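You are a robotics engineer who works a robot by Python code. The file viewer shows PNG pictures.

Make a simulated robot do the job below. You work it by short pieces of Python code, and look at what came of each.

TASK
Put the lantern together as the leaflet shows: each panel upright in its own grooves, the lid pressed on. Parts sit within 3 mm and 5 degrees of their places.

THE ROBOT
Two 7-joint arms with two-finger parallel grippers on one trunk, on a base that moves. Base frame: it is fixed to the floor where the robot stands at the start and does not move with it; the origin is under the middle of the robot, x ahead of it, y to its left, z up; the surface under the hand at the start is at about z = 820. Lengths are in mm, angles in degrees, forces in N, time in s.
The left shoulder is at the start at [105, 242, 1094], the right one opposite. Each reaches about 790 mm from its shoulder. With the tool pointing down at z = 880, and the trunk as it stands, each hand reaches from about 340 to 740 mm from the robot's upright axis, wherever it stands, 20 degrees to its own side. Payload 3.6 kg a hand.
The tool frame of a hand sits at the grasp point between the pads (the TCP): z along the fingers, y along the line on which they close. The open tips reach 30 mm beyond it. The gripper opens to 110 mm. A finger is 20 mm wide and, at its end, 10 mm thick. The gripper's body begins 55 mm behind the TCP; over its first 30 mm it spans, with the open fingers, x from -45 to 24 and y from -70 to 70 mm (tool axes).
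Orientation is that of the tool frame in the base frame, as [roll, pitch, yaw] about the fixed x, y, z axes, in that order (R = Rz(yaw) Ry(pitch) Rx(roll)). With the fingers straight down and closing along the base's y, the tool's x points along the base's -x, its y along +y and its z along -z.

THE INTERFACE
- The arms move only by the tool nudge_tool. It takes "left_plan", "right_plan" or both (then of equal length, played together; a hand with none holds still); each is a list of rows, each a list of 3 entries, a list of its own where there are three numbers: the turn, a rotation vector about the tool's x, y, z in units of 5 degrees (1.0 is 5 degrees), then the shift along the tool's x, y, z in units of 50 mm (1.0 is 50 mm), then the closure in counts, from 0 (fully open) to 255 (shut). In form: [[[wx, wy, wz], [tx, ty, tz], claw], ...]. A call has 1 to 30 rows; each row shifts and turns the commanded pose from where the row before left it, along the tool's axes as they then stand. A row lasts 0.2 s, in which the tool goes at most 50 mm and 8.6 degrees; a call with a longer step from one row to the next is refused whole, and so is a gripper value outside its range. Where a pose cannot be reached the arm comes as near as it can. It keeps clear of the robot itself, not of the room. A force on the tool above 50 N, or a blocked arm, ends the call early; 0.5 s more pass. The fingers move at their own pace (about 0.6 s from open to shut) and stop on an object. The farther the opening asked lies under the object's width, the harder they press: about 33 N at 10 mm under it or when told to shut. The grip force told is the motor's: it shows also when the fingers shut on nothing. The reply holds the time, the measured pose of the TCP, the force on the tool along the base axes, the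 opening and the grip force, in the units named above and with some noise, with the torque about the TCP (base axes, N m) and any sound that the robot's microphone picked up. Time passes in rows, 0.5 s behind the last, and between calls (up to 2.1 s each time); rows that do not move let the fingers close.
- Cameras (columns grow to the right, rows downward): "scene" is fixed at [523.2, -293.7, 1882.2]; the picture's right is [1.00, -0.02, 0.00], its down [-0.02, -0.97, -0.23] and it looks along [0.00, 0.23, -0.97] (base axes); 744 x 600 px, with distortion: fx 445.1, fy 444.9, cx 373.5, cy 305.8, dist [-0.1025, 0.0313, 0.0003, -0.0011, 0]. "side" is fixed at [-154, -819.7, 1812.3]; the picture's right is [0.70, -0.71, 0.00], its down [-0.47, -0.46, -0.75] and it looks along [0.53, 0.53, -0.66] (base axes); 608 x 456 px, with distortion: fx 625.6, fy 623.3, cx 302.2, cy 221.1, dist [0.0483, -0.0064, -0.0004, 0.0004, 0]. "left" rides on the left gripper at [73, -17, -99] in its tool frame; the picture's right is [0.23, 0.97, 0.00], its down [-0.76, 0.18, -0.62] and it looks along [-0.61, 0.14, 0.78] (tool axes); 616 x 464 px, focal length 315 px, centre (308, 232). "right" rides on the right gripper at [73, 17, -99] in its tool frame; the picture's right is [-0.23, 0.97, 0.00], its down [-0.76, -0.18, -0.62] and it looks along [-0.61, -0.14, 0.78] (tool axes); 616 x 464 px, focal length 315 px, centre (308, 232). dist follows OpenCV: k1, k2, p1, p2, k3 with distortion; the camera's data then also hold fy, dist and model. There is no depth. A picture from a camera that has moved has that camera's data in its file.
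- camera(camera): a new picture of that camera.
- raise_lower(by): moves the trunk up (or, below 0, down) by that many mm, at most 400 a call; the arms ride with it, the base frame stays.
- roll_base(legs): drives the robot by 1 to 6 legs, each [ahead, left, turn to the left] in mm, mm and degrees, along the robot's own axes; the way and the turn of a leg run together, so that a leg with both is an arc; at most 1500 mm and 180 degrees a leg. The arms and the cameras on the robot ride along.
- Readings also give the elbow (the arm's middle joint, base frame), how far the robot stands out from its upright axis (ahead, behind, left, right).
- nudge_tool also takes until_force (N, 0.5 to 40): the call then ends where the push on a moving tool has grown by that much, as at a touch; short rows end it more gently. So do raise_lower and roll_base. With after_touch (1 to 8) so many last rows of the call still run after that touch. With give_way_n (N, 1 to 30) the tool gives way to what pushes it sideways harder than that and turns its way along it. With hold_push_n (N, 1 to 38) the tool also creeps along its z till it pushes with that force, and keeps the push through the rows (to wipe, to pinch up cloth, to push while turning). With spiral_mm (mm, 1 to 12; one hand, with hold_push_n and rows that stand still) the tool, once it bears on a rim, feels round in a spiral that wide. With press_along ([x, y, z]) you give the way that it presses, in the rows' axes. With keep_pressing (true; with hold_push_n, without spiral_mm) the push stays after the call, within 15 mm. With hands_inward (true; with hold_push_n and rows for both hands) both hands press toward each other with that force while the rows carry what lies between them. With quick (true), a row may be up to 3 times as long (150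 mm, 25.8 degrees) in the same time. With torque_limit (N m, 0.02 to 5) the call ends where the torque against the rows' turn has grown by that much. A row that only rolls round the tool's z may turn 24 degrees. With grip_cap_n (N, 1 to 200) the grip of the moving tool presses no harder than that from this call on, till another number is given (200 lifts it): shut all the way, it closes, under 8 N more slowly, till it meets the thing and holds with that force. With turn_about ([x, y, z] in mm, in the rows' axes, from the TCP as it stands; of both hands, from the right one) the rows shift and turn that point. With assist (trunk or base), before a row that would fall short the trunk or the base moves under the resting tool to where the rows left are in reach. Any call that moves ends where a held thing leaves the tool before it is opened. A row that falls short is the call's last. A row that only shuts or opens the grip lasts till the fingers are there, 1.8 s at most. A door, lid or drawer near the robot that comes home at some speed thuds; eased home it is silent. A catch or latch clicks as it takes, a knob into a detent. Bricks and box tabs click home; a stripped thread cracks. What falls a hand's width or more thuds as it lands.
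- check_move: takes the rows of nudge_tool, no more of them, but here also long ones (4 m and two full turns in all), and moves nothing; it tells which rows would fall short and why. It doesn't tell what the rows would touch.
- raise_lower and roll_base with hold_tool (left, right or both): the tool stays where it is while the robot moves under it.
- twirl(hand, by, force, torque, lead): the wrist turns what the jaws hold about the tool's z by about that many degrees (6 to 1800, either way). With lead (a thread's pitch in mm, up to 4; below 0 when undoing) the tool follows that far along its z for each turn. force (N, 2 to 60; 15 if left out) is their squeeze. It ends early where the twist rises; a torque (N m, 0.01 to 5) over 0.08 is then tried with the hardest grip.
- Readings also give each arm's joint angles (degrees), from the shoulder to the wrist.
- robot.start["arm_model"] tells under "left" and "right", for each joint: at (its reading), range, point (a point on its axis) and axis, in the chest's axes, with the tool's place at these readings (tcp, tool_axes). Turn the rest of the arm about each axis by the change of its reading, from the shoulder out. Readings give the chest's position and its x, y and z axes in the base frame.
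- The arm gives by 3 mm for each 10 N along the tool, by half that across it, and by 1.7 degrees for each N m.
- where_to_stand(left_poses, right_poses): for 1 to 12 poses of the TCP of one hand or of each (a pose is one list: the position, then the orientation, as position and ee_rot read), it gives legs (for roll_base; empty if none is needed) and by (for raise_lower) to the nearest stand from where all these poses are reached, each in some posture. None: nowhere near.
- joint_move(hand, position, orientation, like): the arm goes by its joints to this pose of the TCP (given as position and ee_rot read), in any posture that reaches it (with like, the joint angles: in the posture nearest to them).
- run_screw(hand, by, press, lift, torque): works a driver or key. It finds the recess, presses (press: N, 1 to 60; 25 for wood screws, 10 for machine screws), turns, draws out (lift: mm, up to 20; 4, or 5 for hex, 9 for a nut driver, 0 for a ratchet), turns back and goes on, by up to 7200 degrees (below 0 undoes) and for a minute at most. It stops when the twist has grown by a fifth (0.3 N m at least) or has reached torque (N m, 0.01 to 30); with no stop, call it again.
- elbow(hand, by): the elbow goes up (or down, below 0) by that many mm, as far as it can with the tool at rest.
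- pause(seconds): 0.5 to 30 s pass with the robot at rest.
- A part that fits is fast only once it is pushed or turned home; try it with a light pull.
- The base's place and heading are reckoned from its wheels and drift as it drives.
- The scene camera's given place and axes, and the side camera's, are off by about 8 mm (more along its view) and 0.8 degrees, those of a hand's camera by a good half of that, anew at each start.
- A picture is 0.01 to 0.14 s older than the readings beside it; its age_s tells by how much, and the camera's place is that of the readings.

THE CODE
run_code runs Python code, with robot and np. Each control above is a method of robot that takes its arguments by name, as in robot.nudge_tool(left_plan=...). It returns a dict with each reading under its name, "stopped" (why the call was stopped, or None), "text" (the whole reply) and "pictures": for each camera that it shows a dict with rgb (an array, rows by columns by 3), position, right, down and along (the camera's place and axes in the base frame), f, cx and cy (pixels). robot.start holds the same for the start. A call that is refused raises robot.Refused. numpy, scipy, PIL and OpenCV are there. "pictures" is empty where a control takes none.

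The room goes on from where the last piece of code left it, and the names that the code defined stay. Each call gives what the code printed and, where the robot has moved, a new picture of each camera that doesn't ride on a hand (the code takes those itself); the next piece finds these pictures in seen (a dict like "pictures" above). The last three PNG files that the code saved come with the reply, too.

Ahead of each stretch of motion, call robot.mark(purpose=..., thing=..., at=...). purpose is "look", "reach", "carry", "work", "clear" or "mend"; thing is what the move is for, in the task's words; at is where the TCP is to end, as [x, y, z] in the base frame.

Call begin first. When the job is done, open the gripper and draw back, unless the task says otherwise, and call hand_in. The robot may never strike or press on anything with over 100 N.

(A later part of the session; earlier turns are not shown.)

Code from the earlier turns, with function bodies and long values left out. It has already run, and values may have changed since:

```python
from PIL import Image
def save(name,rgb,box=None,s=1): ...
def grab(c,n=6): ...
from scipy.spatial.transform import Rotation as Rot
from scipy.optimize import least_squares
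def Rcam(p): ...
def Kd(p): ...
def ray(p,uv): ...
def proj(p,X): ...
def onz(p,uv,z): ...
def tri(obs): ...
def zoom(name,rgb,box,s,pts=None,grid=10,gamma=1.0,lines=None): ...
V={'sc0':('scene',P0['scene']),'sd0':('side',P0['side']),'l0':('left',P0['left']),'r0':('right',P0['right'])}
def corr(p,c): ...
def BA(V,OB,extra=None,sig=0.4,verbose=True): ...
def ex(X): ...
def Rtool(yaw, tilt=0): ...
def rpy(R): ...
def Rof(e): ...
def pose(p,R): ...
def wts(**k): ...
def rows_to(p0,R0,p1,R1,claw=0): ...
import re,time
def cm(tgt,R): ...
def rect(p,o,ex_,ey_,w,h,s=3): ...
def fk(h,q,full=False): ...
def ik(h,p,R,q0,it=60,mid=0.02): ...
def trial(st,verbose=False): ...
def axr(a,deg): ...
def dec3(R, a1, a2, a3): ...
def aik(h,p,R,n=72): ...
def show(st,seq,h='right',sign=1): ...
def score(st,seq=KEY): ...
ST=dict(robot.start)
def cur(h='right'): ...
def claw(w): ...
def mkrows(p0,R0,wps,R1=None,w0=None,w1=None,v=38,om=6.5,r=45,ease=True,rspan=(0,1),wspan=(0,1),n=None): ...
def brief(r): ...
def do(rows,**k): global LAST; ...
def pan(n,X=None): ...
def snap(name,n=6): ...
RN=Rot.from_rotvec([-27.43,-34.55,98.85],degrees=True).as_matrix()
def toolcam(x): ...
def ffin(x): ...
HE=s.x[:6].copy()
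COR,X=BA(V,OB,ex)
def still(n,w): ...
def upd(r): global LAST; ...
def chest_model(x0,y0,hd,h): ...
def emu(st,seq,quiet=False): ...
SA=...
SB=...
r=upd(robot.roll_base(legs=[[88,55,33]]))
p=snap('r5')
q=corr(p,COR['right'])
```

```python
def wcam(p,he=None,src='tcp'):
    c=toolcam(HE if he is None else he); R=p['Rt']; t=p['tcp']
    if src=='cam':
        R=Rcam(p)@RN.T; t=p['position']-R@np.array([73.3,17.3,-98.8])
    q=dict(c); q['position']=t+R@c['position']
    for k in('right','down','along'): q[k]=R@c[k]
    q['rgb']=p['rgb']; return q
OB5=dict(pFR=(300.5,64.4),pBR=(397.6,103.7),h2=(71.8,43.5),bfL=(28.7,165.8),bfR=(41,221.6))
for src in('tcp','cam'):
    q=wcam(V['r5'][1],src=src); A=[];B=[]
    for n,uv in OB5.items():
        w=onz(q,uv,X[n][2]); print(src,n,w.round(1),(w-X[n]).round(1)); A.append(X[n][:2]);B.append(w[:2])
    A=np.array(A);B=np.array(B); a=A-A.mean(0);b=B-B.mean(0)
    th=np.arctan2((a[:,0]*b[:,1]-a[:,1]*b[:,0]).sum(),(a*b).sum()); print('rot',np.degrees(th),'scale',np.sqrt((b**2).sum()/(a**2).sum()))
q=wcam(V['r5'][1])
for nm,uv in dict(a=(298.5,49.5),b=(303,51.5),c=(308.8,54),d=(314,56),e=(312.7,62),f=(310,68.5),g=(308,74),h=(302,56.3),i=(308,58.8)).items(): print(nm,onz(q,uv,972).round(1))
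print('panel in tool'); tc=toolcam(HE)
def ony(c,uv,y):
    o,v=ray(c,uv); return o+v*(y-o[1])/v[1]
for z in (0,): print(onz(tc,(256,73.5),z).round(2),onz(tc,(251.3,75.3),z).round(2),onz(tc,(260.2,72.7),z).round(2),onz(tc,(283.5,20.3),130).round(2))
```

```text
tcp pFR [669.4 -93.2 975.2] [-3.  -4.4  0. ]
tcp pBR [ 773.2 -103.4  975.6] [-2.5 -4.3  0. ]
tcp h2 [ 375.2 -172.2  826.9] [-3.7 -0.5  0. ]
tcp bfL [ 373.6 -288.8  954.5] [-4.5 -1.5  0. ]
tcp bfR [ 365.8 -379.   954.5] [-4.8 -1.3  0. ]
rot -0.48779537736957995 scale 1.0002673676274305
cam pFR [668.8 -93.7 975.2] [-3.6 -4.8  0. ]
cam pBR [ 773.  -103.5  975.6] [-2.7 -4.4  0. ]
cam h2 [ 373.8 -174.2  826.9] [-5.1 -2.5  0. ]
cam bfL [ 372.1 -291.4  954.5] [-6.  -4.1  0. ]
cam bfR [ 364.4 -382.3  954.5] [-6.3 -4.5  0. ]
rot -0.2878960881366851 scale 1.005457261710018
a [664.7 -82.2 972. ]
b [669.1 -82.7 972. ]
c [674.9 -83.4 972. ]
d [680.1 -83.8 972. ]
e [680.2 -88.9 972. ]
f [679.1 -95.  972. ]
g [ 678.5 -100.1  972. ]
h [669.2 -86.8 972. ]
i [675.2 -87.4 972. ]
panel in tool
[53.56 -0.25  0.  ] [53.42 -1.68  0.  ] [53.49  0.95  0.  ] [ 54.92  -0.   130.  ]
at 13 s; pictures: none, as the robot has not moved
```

```python
LC=np.array([726.4,-46.5,0]); LY=-5.6
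def Lw(u,v,z,LC_=None,LY_=None):
    c=LC if LC_ is None else LC_; a=np.radians(LY if LY_ is None else LY_)
    return np.array([c[0]+u*np.cos(a)-v*np.sin(a),c[1]+u*np.sin(a)+v*np.cos(a),z])
tgt=Lw(-50,-9,1117)
robot.mark(purpose='carry',thing='bear panel',at=[float(v) for v in Lw(-50,-9,972)])
p0,R0=cur()
rows=mkrows(p0,R0,[tgt+[0,0,25],tgt],Rtool(LY+90),0,0,v=22,r=25,rspan=(0,.85))
r=do(rows); p=snap('r6'); print(tgt)
q=wcam(p)
def postlines(q,z=972):
    L=[]
    for su in(-1,1):
        for sv in(-1,1):
            o=[(42,42),(47,42),(47,46),(53,46),(53,42),(58,42),(58,58),(42,58),(42,53),(46,53),(46,47),(42,47),(42,42)]
            uv=proj(q,[Lw(su*a,sv*b,z) for a,b in o]); L+=list(zip(uv[:-1],uv[1:]))
    return L
zoom('a.png',p['rgb'],(230,0,470,190),6,grid=10,lines=postlines(q))
zoom('b.png',p['rgb'],(255,0,325,55),18,grid=5)
zoom('c.png',p['rgb'],(285,115,355,175),18,grid=5)
```

```text
{'stopped': None, 'time': 15.2, 'right_position': [677.2, -48.9, 1117.7], 'right_ee_rot': [-179.8, 0.2, 84.7], 'right_wrist_force': [0.7, -0.5, -0.7], 'right_ft_torque': [-0.02, 0.01, 0.0], 'right_gripper_width': 2.1, 'right_finger_force': 33.0, 'right_joint angles': [83.2, 70.2, -78.4, 95.3, -130.4, 113.2, -64.7], 'right_elbow': [496.4, -277.0, 1299.3], "right joints allow a turn about the tool's z of": [250.0, -110.0], 'robot x, y, heading': [67.8, 76.8, 32.3], 'chest position': [87.0, 87.5, 1315.2], 'chest axes': [[0.8425, 0.5357, -0.057], [-0.5366, 0.8439, 0.0001], [0.0481, 0.0305, 0.9984]]}
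["right joints allow a turn about the tool's z of: [250.0, -110.0]"]
cam in tool [ 72.54  16.7  -98.91] [-27.45 -34.38  98.85]
[ 675.7603839   -50.57790161 1117.        ]
at 15 s; pictures: scene, side, a.png, b.png, c.png
```

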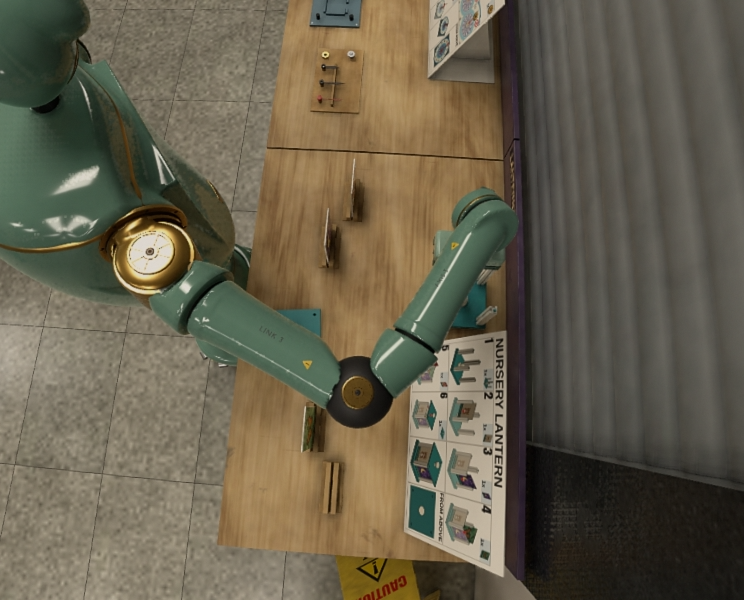

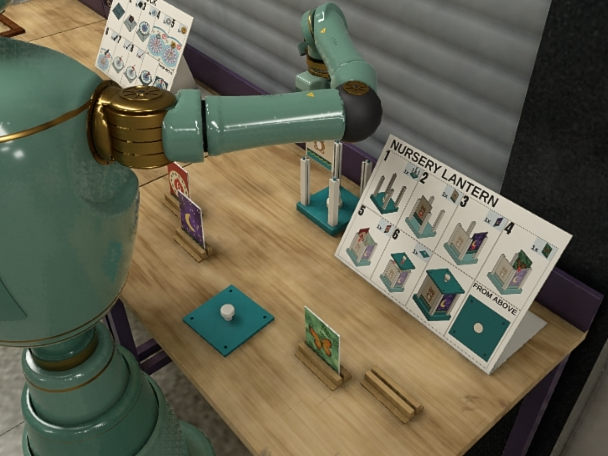

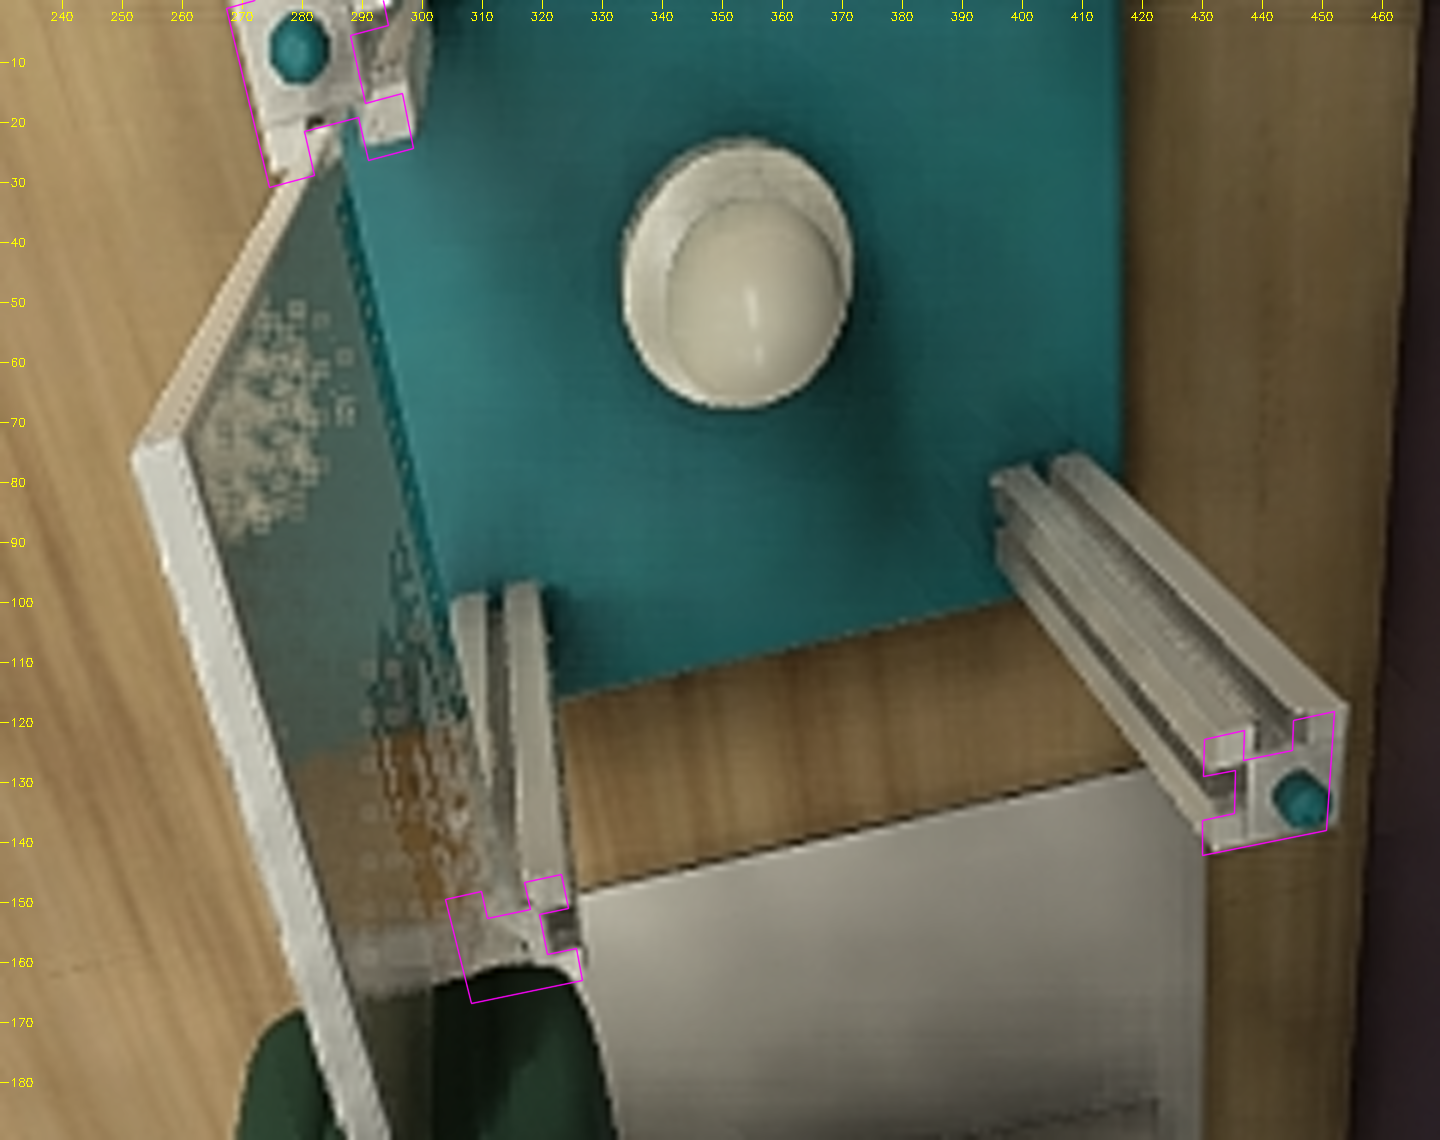

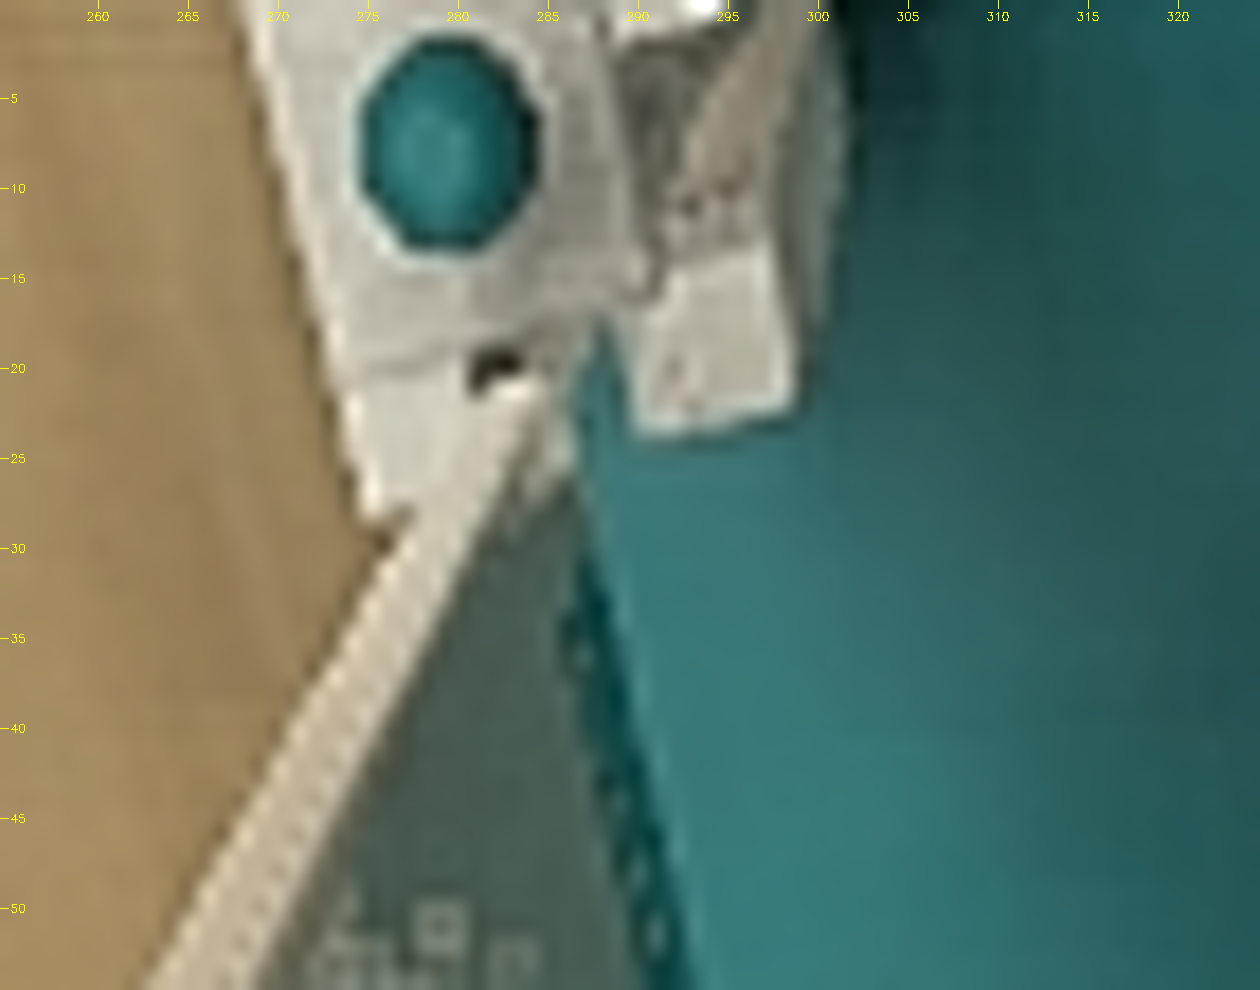

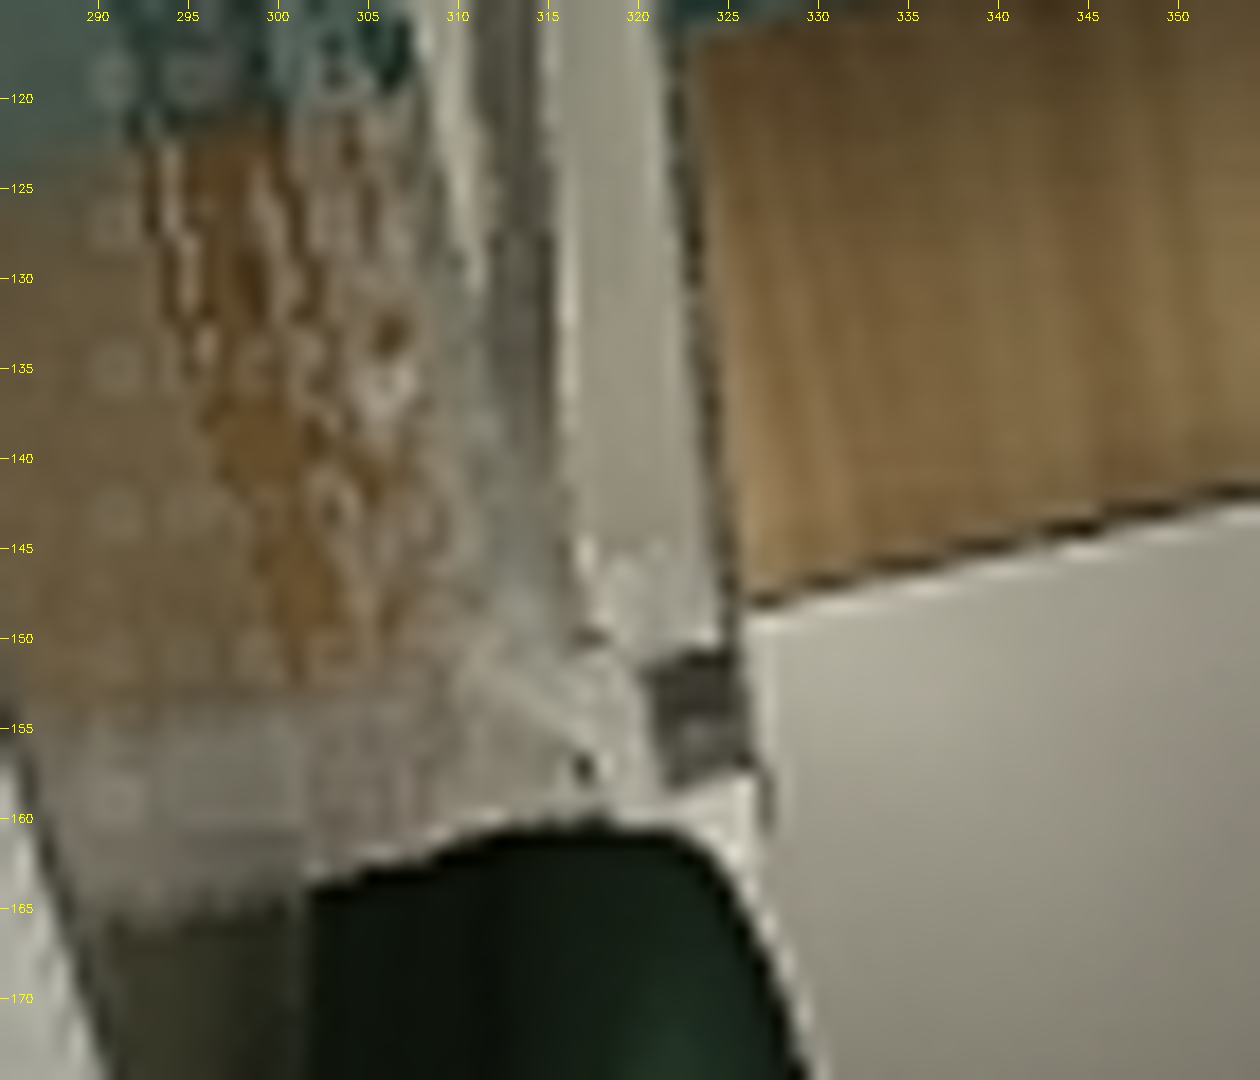

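```python
zoom('a.png',p['rgb'],(385,65,465,150),14,grid=5)
zoom('b.png',p['rgb'],(290,85,340,125),18,grid=5)
S6=grab('side',8)
zoom('c.png',S6['rgb'],(285,125,385,245),10,grid=5)
```

```text
at 15 s; pictures: a.png, b.png, c.png
```

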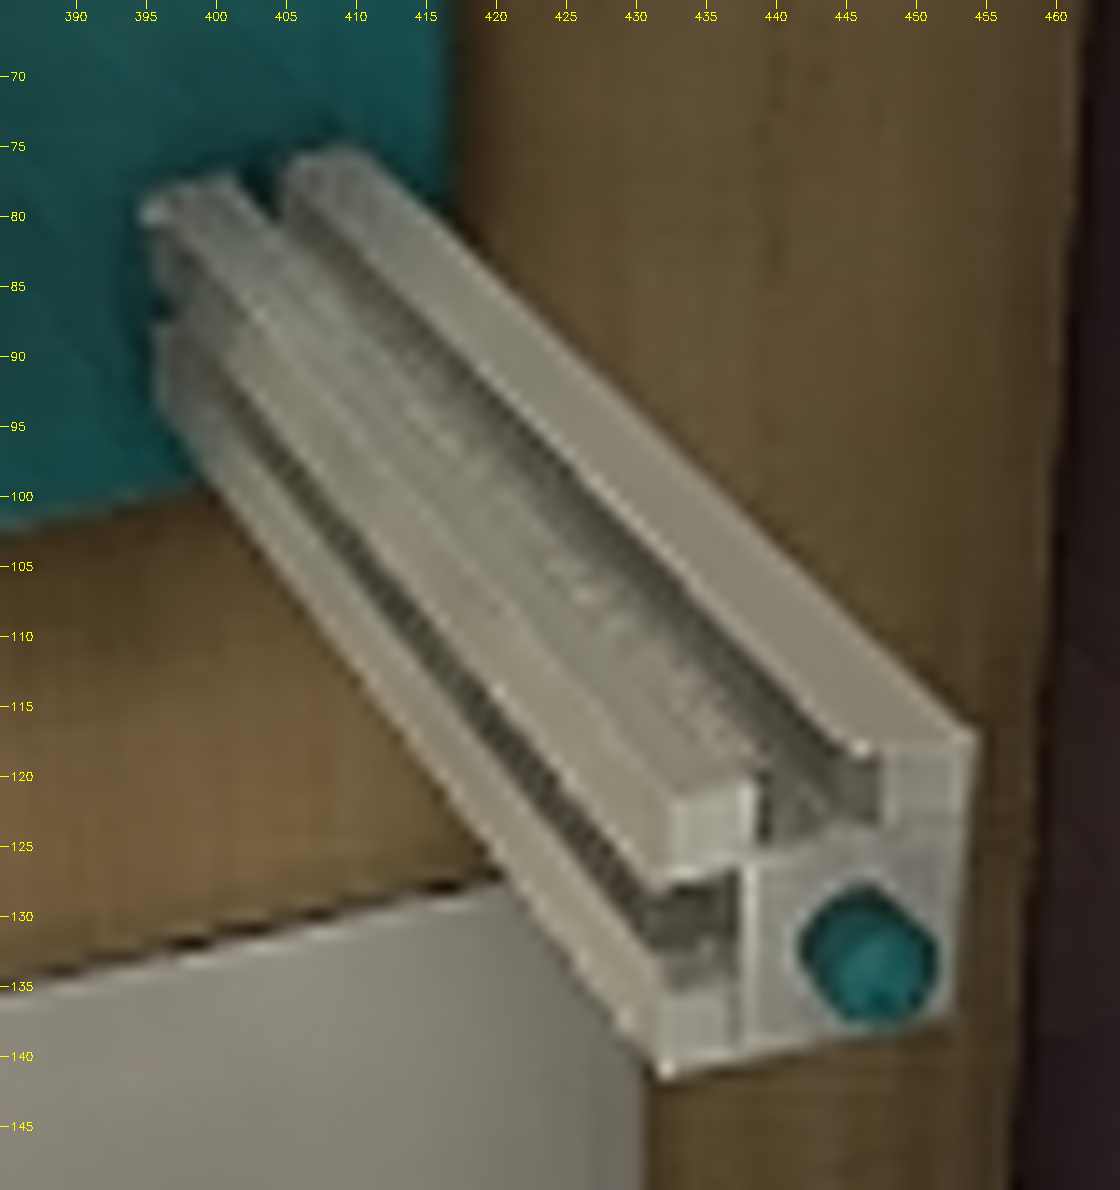

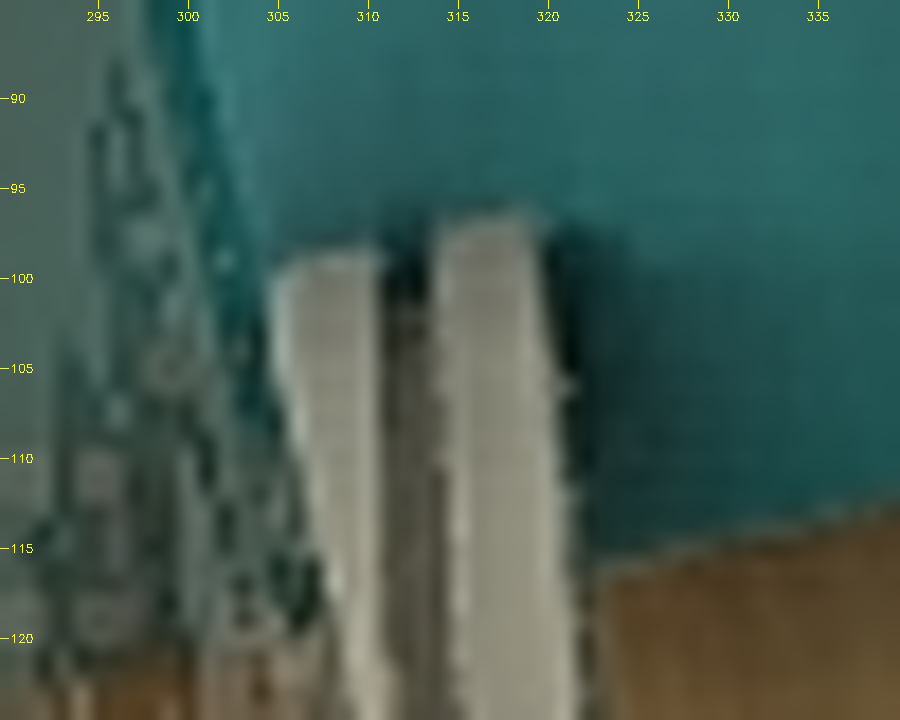

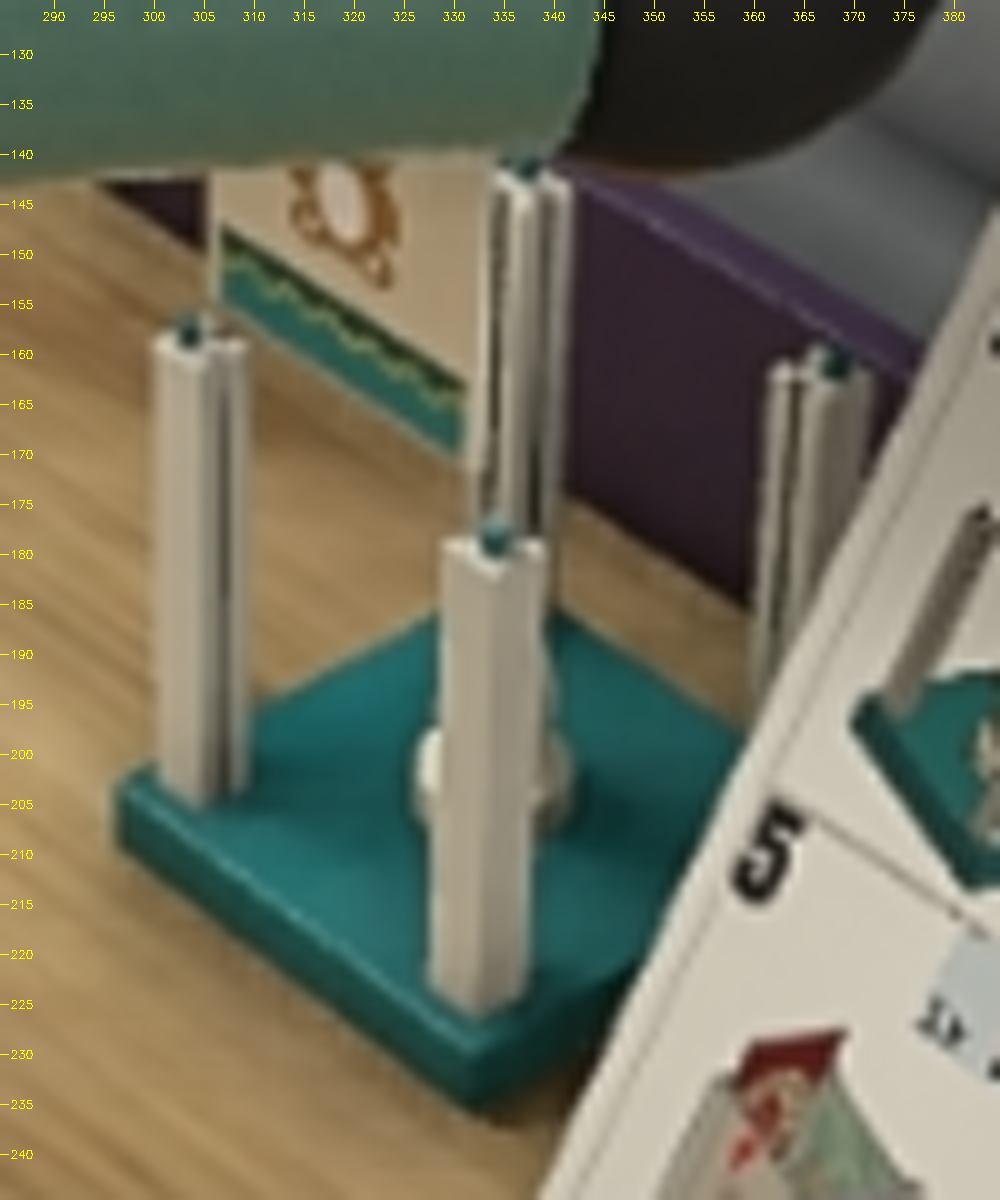

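```python
# lantern features: (su,ka,sv,kb,level) keys: o outer,i inner,l mouth-in,h mouth-out,g groove floor,p peg
LO={'r6':[(-1,'p',1,'p','P',(279.5,7.5)),(-1,'o',1,'i','T',(274.8,29)),(-1,'i',1,'i','T',(298.8,22.3)),(-1,'l',1,'i','T',(289.9,24.2)),(-1,'i',1,'l','T',(297.3,12.8)),(-1,'h',1,'g','T',(280.5,18.8)),
(-1,'i',-1,'l','T',(325.2,150.4)),(-1,'i',-1,'h','T',(326.3,157)),(-1,'g',-1,'l','T',(320.2,151.7)),(-1,'g',-1,'h','T',(321.5,158.5)),(-1,'i',-1,'i','B',(319.2,96.2)),(-1,'o',-1,'i','B',(304.5,99.2)),
(1,'p',-1,'p','P',(446.6,132.8)),(1,'o',-1,'i','T',(454.3,116.8)),(1,'o',-1,'o','T',(452.6,136.9)),(1,'i',-1,'o','T',(431.8,141.7)),(1,'i',-1,'i','T',(432.5,121.5)),(1,'l',-1,'i','T',(438.5,120)),(1,'h',-1,'i','T',(447.7,118.2)),(1,'h',-1,'g','T',(447.3,123.5)),(1,'l',-1,'g','T',(438.5,125.3)),(1,'i',-1,'l','T',(432.3,127.9)),(1,'i',-1,'h','T',(432,135.4)),(1,'o',-1,'i','B',(410.2,74.7)),(1,'i',-1,'i','B',(394.8,79))],
'r5':[(-1,'p',-1,'p','P',(300.5,64.4)),(1,'p',-1,'p','P',(397.6,103.7)),(-1,'o',-1,'i','T',(298.2,49.5)),(-1,'h',-1,'i','T',(303,51.5)),(-1,'l',-1,'i','T',(308.8,54)),(-1,'i',-1,'i','T',(314.2,56)),(-1,'i',-1,'l','T',(312.7,62.3)),(-1,'i',-1,'h','T',(310,68.5)),(-1,'i',-1,'o','T',(308.3,74.2)),(-1,'h',-1,'g','T',(301.8,56.3)),(-1,'l',-1,'g','T',(307.8,58.8)),(-1,'o',-1,'i','B',(300.3,30.8)),(-1,'i',-1,'i','B',(312.2,35.8)),(1,'o',-1,'i','T',(407.3,95)),(1,'o',-1,'o','T',(399.3,110.8)),(1,'i',-1,'o','T',(386,105.3)),(1,'i',-1,'i','T',(393.5,88.8)),(1,'i',-1,'i','B',(371.7,61.8))]}
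DK=['o','i','l','h','g','p','T','B','P']; D0=np.array([58,42,47,53,46,52,972,841,975.5])
def toolpose(p,d):
    R=p['Rt']; t=p['tcp']; Rc=Rcam(p)@RN.T; tcam=p['position']-Rc@np.array([73.3,17.3,-98.8])
    Rm=R@Rot.from_rotvec(Rot.from_matrix(R.T@Rc).as_rotvec()/2).as_matrix(); tm=(t+tcam)/2
    return tm+d[:3],Rm@Rot.from_rotvec(d[3:],degrees=True).as_matrix()
def fitL(verbose=True):
    vs=list(LO)
    def f(x):
        he=x[:9]; L=x[9:12]; D=dict(zip(DK,x[12:21])); r=[ffin(he)]; c=toolcam(he)
        for j,v in enumerate(vs):
            d=x[21+6*j:27+6*j]; t,R=toolpose(V[v][1],d)
            W=np.array([Lw(a*D[ka],b*D[kb],D[lv],L[:2],L[2]) for a,ka,b,kb,lv,_ in LO[v]])
            r.append(((proj(c,(W-t)@R)-np.array([o[5] for o in LO[v]]))/.35).ravel()); r.append(d/[.8,.8,.8,.15,.15,.15])
        r.append([(D['p']-52.05)/.15,(D['T']-972)/3,(D['T']-D['B']-131)/2,(D['P']-D['T']-3.5)/1])
        return np.concatenate(r)
    s=least_squares(f,np.r_[HE,9.6,30,1,LC[:2],LY,D0,np.zeros(6*len(vs))],loss='soft_l1',f_scale=1.5); x=s.x
    sd_=np.sqrt(np.diag(np.linalg.inv(s.jac.T@s.jac)))
    if verbose:
        print('rms',np.sqrt(np.mean(s.fun**2)).round(2),'HE',x[:9].round(2),sd_[:6].round(2)); print('L',x[9:12].round(2),dict(zip(DK,x[12:21].round(2))))
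        for j,v in enumerate(vs): print(v,x[21+6*j:27+6*j].round(2))
    return x[:6],x[9:12],dict(zip(DK,x[12:21])),{v:toolpose(V[v][1],x[21+6*j:27+6*j]) for j,v in enumerate(vs)}
HE2,L,D,TP=fitL(); tc=toolcam(HE2)
t,R=TP['r6']; m=(D['l']+D['h'])/2
for v in (D['g'],-D['g']): print('groove floor in tool',((Lw(-m,v,D['T'],L[:2],L[2])-t)@R).round(2),((Lw(-m,v,D['B'],L[:2],L[2])-t)@R).round(2))
a=zoom(None,V['r4'][1]['rgb'],(245,10,325,170),7,grid=5); b=zoom(None,V['r5'][1]['rgb'],(245,10,325,170),7,grid=5)
Image.fromarray(np.hstack([a,b])).save('a.png')
a=zoom(None,V['r4'][1]['rgb'],(272,14,296,44),25,grid=2); b=zoom(None,V['r5'][1]['rgb'],(272,14,296,44),25,grid=2)
Image.fromarray(np.hstack([a,b])).save('b.png')
```

```text
rms 0.82 HE [ -0.28   0.29  -0.16  70.8   17.97 -95.9    9.6   29.98   1.06] [0.15 0.13 0.08 0.4  0.36 0.64]
L [727.36 -46.14  -5.56] {'o': np.float64(58.29), 'i': np.float64(42.06), 'l': np.float64(47.15), 'h': np.float64(53.26), 'g': np.float64(46.22), 'p': np.float64(52.1), 'T': np.float64(974.07), 'B': np.float64(842.78), 'P': np.float64(977.29)}
r6 [-0.36 -0.23  0.15 -0.03  0.01  0.07]
r5 [ 0.36  0.23 -0.29 -0.05 -0.07 -0.06]
groove floor in tool [ 54.78   0.43 143.63] [ 55.12   0.69 274.92]
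groove floor in tool [-3.7660e+01  1.0000e-01  1.4387e+02] [-37.32   0.36 275.16]
at 15 s; pictures: a.png, b.png
```

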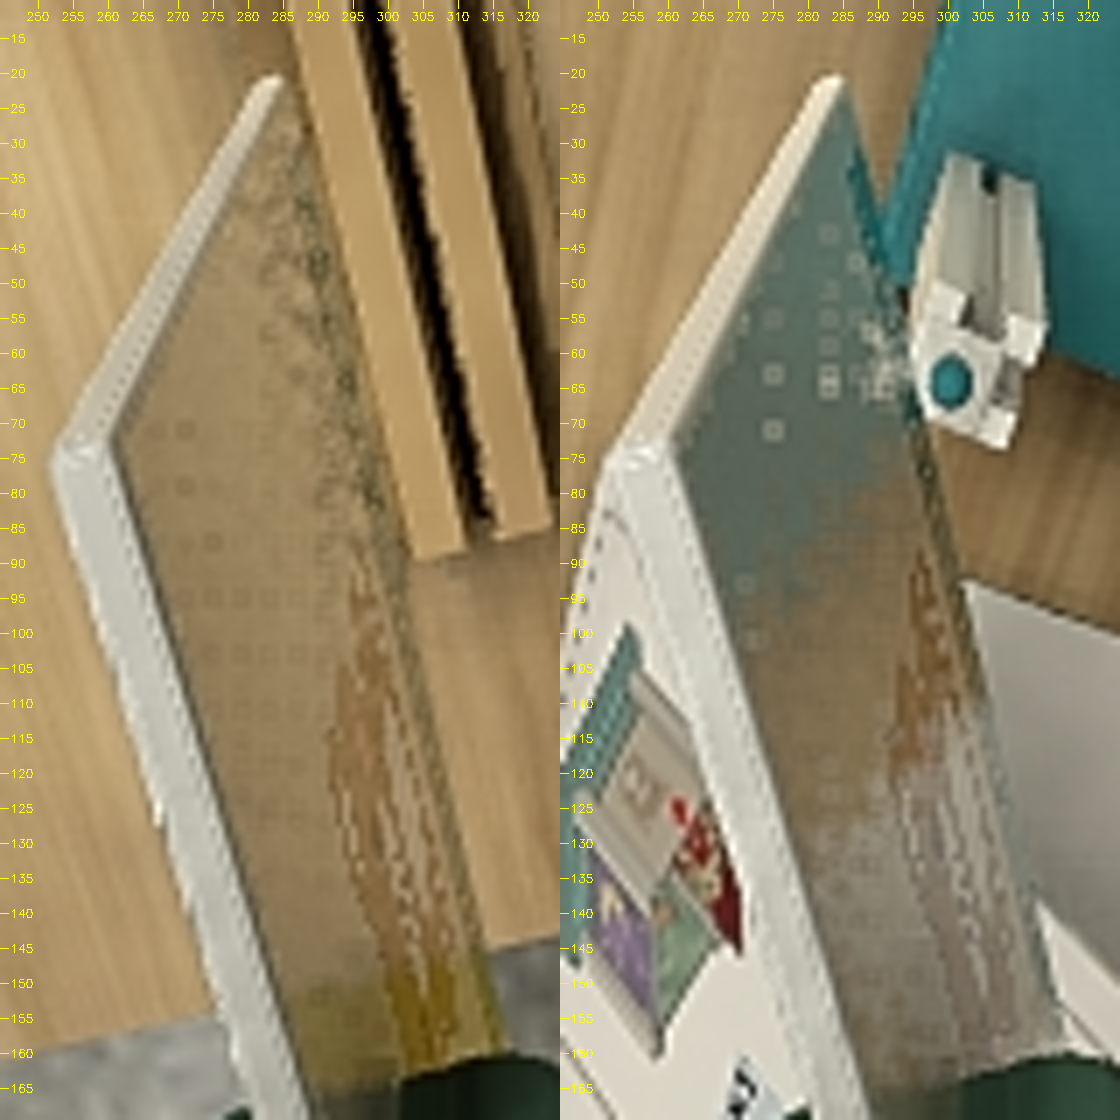

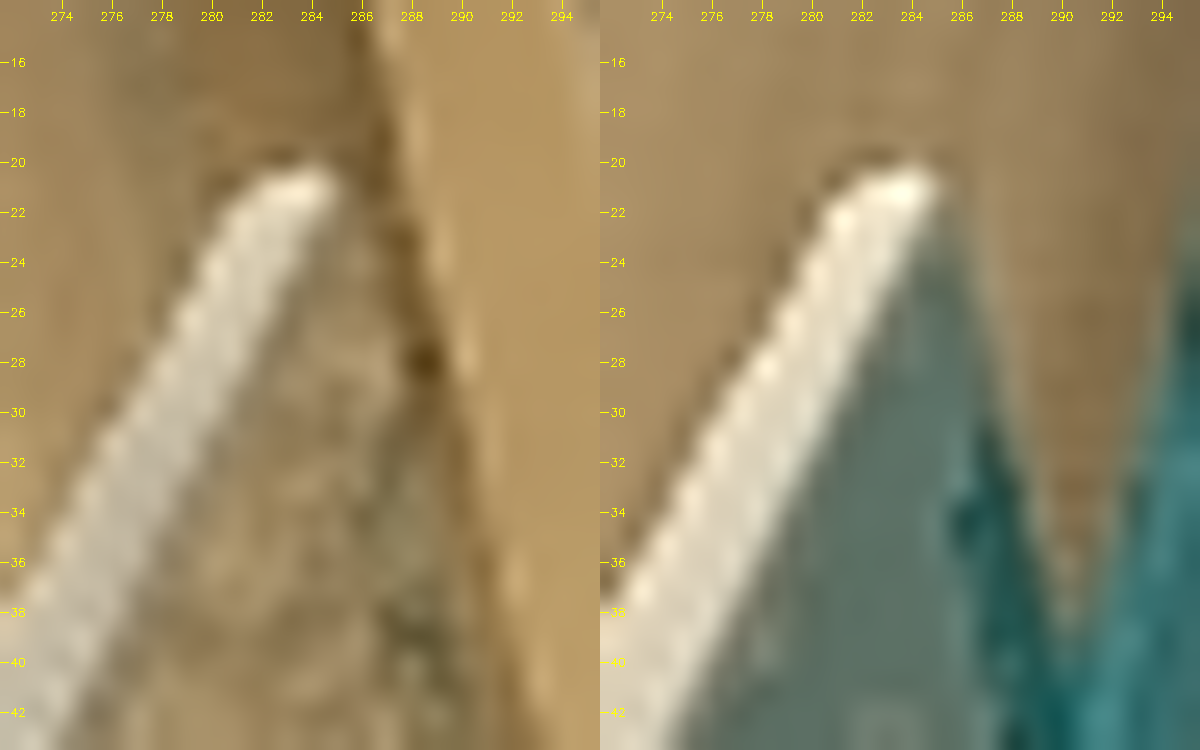

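```python
print('bottom corner',onz(tc,(283.3,20.4),130).round(2),onz(tc,(281.3,20.8),130).round(2),onz(tc,(285.2,20),130).round(2))
print('top corner',onz(tc,(256.3,73.3),0).round(2),onz(tc,(251.6,74.6),0).round(2),onz(tc,(260.5,72),0).round(2))
print('bottom edge',[onz(tc,uv,130).round(2) for uv in[(289.5,37),(302.5,93),(313,138.5),(316.8,155)]])
print('top edge',[onz(tc,uv,0).round(2) for uv in[(286.7,160),(277.5,160)]])
tc1=tc
for nm,z in(('r1',57.5),):
    t1,R1=toolpose(V['r1'][1],np.zeros(6)); t2,R2=toolpose(V['r3'][1],np.zeros(6))
    a,b=onz(tc,(272.5,32.5),z),onz(tc,(317.8,208.7),z); print(a,b,np.linalg.norm(a-b), (t1+R1@a).round(1))
```

```text
bottom corner [5.466e+01 8.000e-02 1.300e+02] [ 54.74  -1.14 130.  ] [ 54.6    1.24 130.  ]
top corner [53.8  -0.27  0.  ] [53.78 -1.65  0.  ] [53.85  0.98  0.  ]
bottom edge [array([ 45.6,   1.5, 130. ]), array([ 12.04,   1.67, 130.  ]), array([-20.94,   1.8 , 130.  ]), array([-34.49,   1.84, 130.  ])]
top edge [array([26.61,  1.06,  0.  ]), array([27.29, -1.9 ,  0.  ])]
[56.81223045  0.33104823 57.5       ] [-34.21181982   0.58586257  57.5       ] 91.02440694065604 [ 416.7 -420.3  954.3]
at 15 s; pictures: none, as the robot has not moved
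```

```python
def row(t=(0,0,0),w=(0,0,0),c=255): return [[float(a)/5 for a in w],[float(a)/50 for a in t],int(c)]
robot.mark(purpose='carry',thing='bear panel',at=[676.6,-49.5,974])
# turn -0.2 deg about y swings the lower edge by -0.45 mm in x
rows=[row((-0.1,0,4),(0,-0.1,0.2)),row((-0.05,-0.05,4),(0,-0.1,0.2))]+[row((0.015,0.008,4))]*5
r=do(rows,until_force=4); p=snap('r7')
zoom('a.png',p['rgb'],(230,0,490,200),6,grid=10)
```

```text
{'stopped': None, 'time': 17.5, 'right_position': [675.6, -49.4, 1089.0], 'right_ee_rot': [-180.0, 0.3, 84.2], 'right_wrist_force': [1.3, -1.2, -0.6], 'right_ft_torque': [-0.05, -0.12, -0.01], 'right_gripper_width': 2.1, 'right_finger_force': 33.1, 'right_joint angles': [79.1, 70.1, -78.3, 95.3, -129.7, 108.1, -61.6], 'right_elbow': [495.7, -275.7, 1288.4], "right joints allow a turn about the tool's z of": [250.0, -110.0], 'robot x, y, heading': [67.8, 76.8, 32.3], 'chest position': [87.2, 87.5, 1315.2], 'chest axes': [[0.8425, 0.5357, -0.0571], [-0.5365, 0.8439, 0.0002], [0.0483, 0.0305, 0.9984]]}
["right joints allow a turn about the tool's z of: [250.0, -110.0]"]
cam in tool [ 72.43  16.61 -99.68] [-27.39 -34.45  98.81]
at 18 s; pictures: scene, side, a.png
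```

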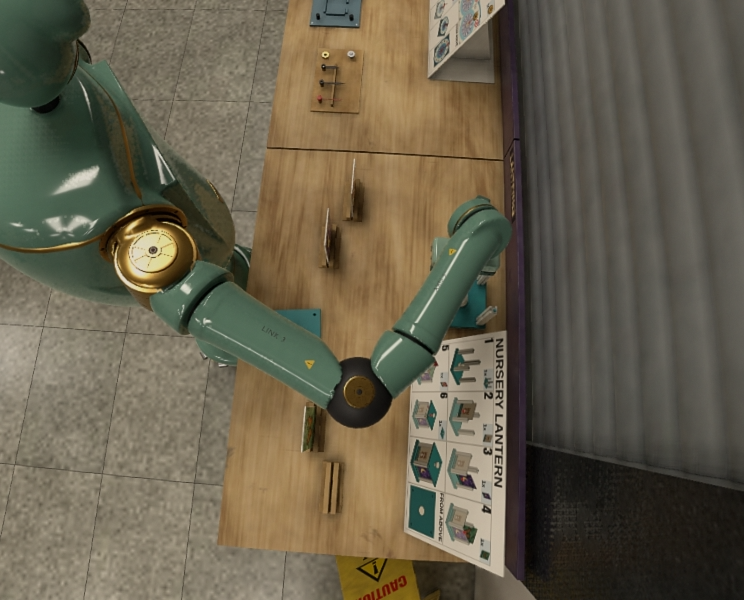

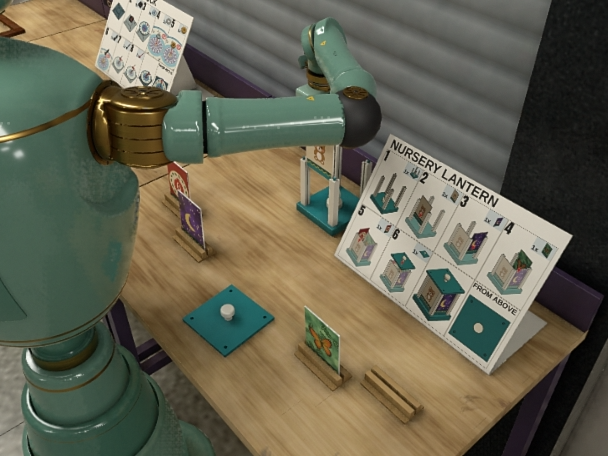

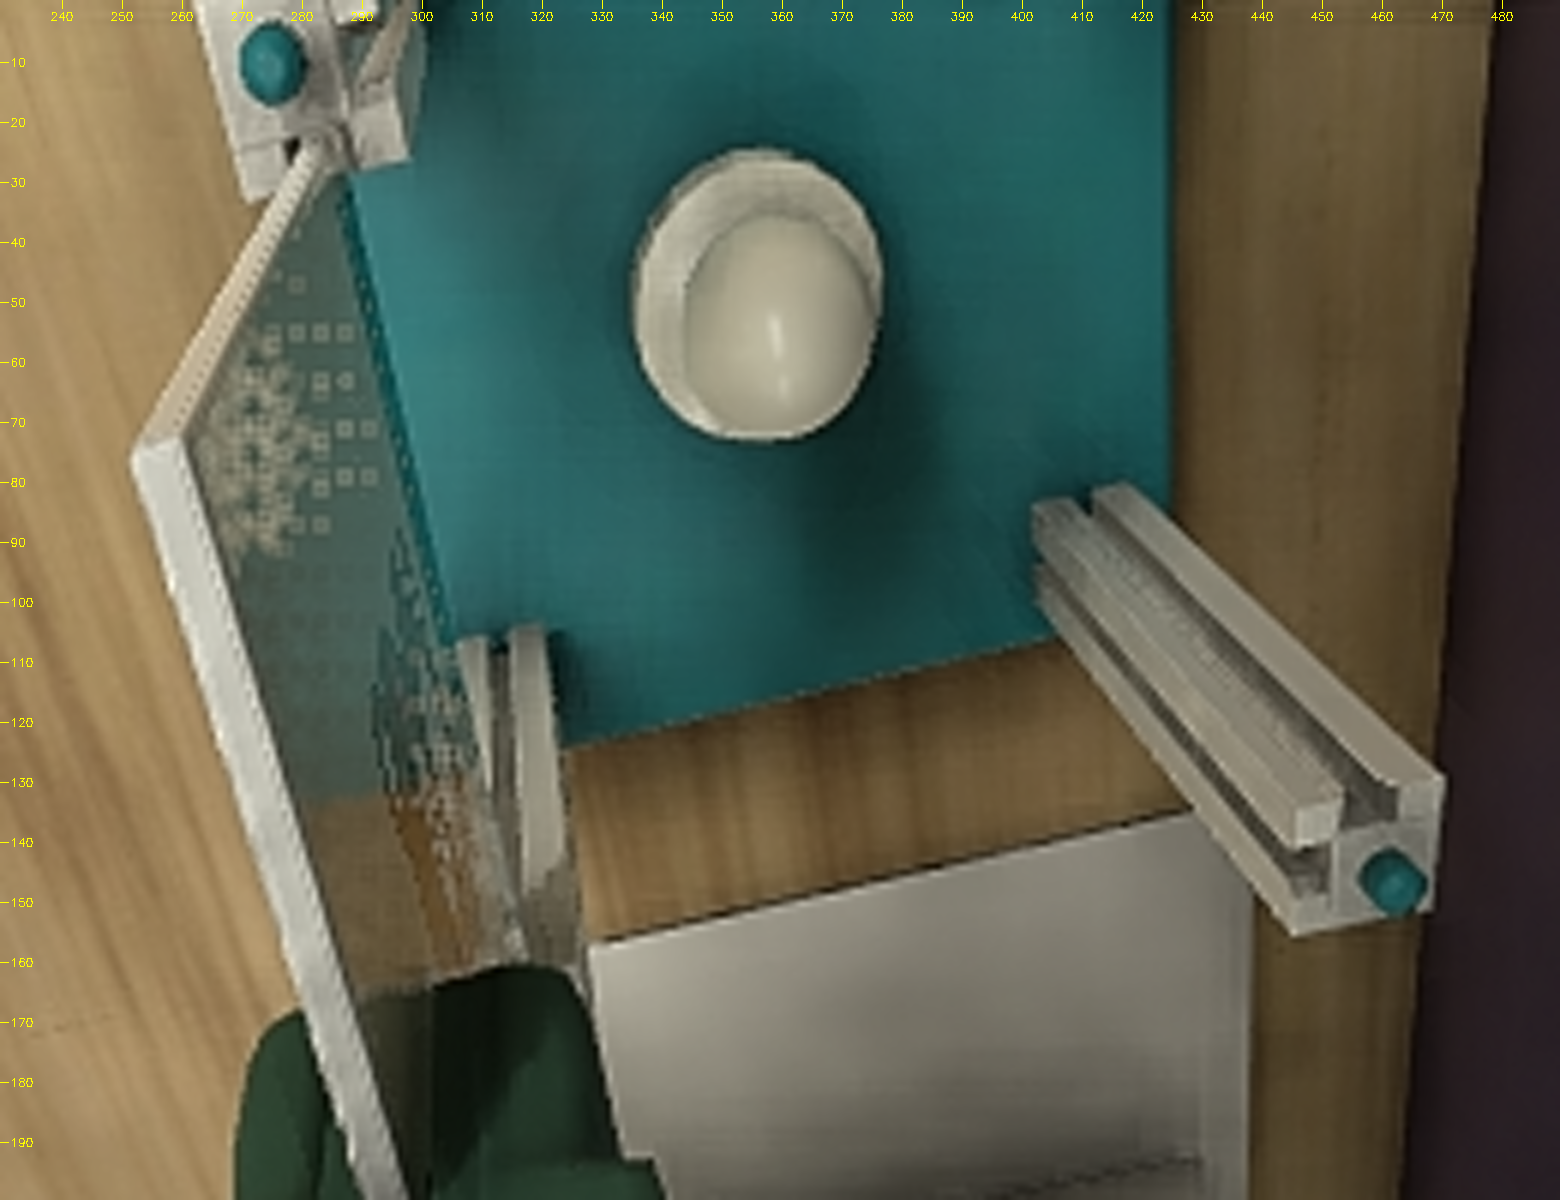

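```python
LC=np.r_[L[:2],0]; LY=L[2]
p0,R0=cur(); tgt=np.array([676.5,-49.6,969.5])
rows=mkrows(p0,R0,[[676.3,-49.5,1075],tgt],None,0,0,n=24,ease=False,r=5)
r=do(rows,until_force=6); p=snap('r8')
zoom('a.png',p['rgb'],(150,0,616,330),3,grid=20)
S=grab('side',6); zoom('b.png',S['rgb'],(285,125,385,245),10,grid=5)
```

```text
{'stopped': None, 'time': 22.7, 'right_position': [675.7, -51.5, 972.2], 'right_ee_rot': [-180.0, 0.1, 84.2], 'right_wrist_force': [1.5, 0.0, 3.1], 'right_ft_torque': [0.05, -0.05, 0.0], 'right_gripper_width': 2.1, 'right_finger_force': 32.9, 'right_joint angles': [64.3, 65.5, -78.8, 88.1, -127.6, 88.7, -54.8], 'right_elbow': [494.9, -261.5, 1244.9], "right joints allow a turn about the tool's z of": [250.0, -120.0], 'robot x, y, heading': [67.8, 76.8, 32.4], 'chest position': [86.8, 87.6, 1315.3], 'chest axes': [[0.8425, 0.5357, -0.0568], [-0.5366, 0.8439, -0.0001], [0.0479, 0.0305, 0.9984]]}
["right joints allow a turn about the tool's z of: [250.0, -120.0]"]
cam in tool [ 74.45  17.25 -98.63] [-27.32 -34.52  98.71]
at 23 s; pictures: scene, side, a.png, b.png
```

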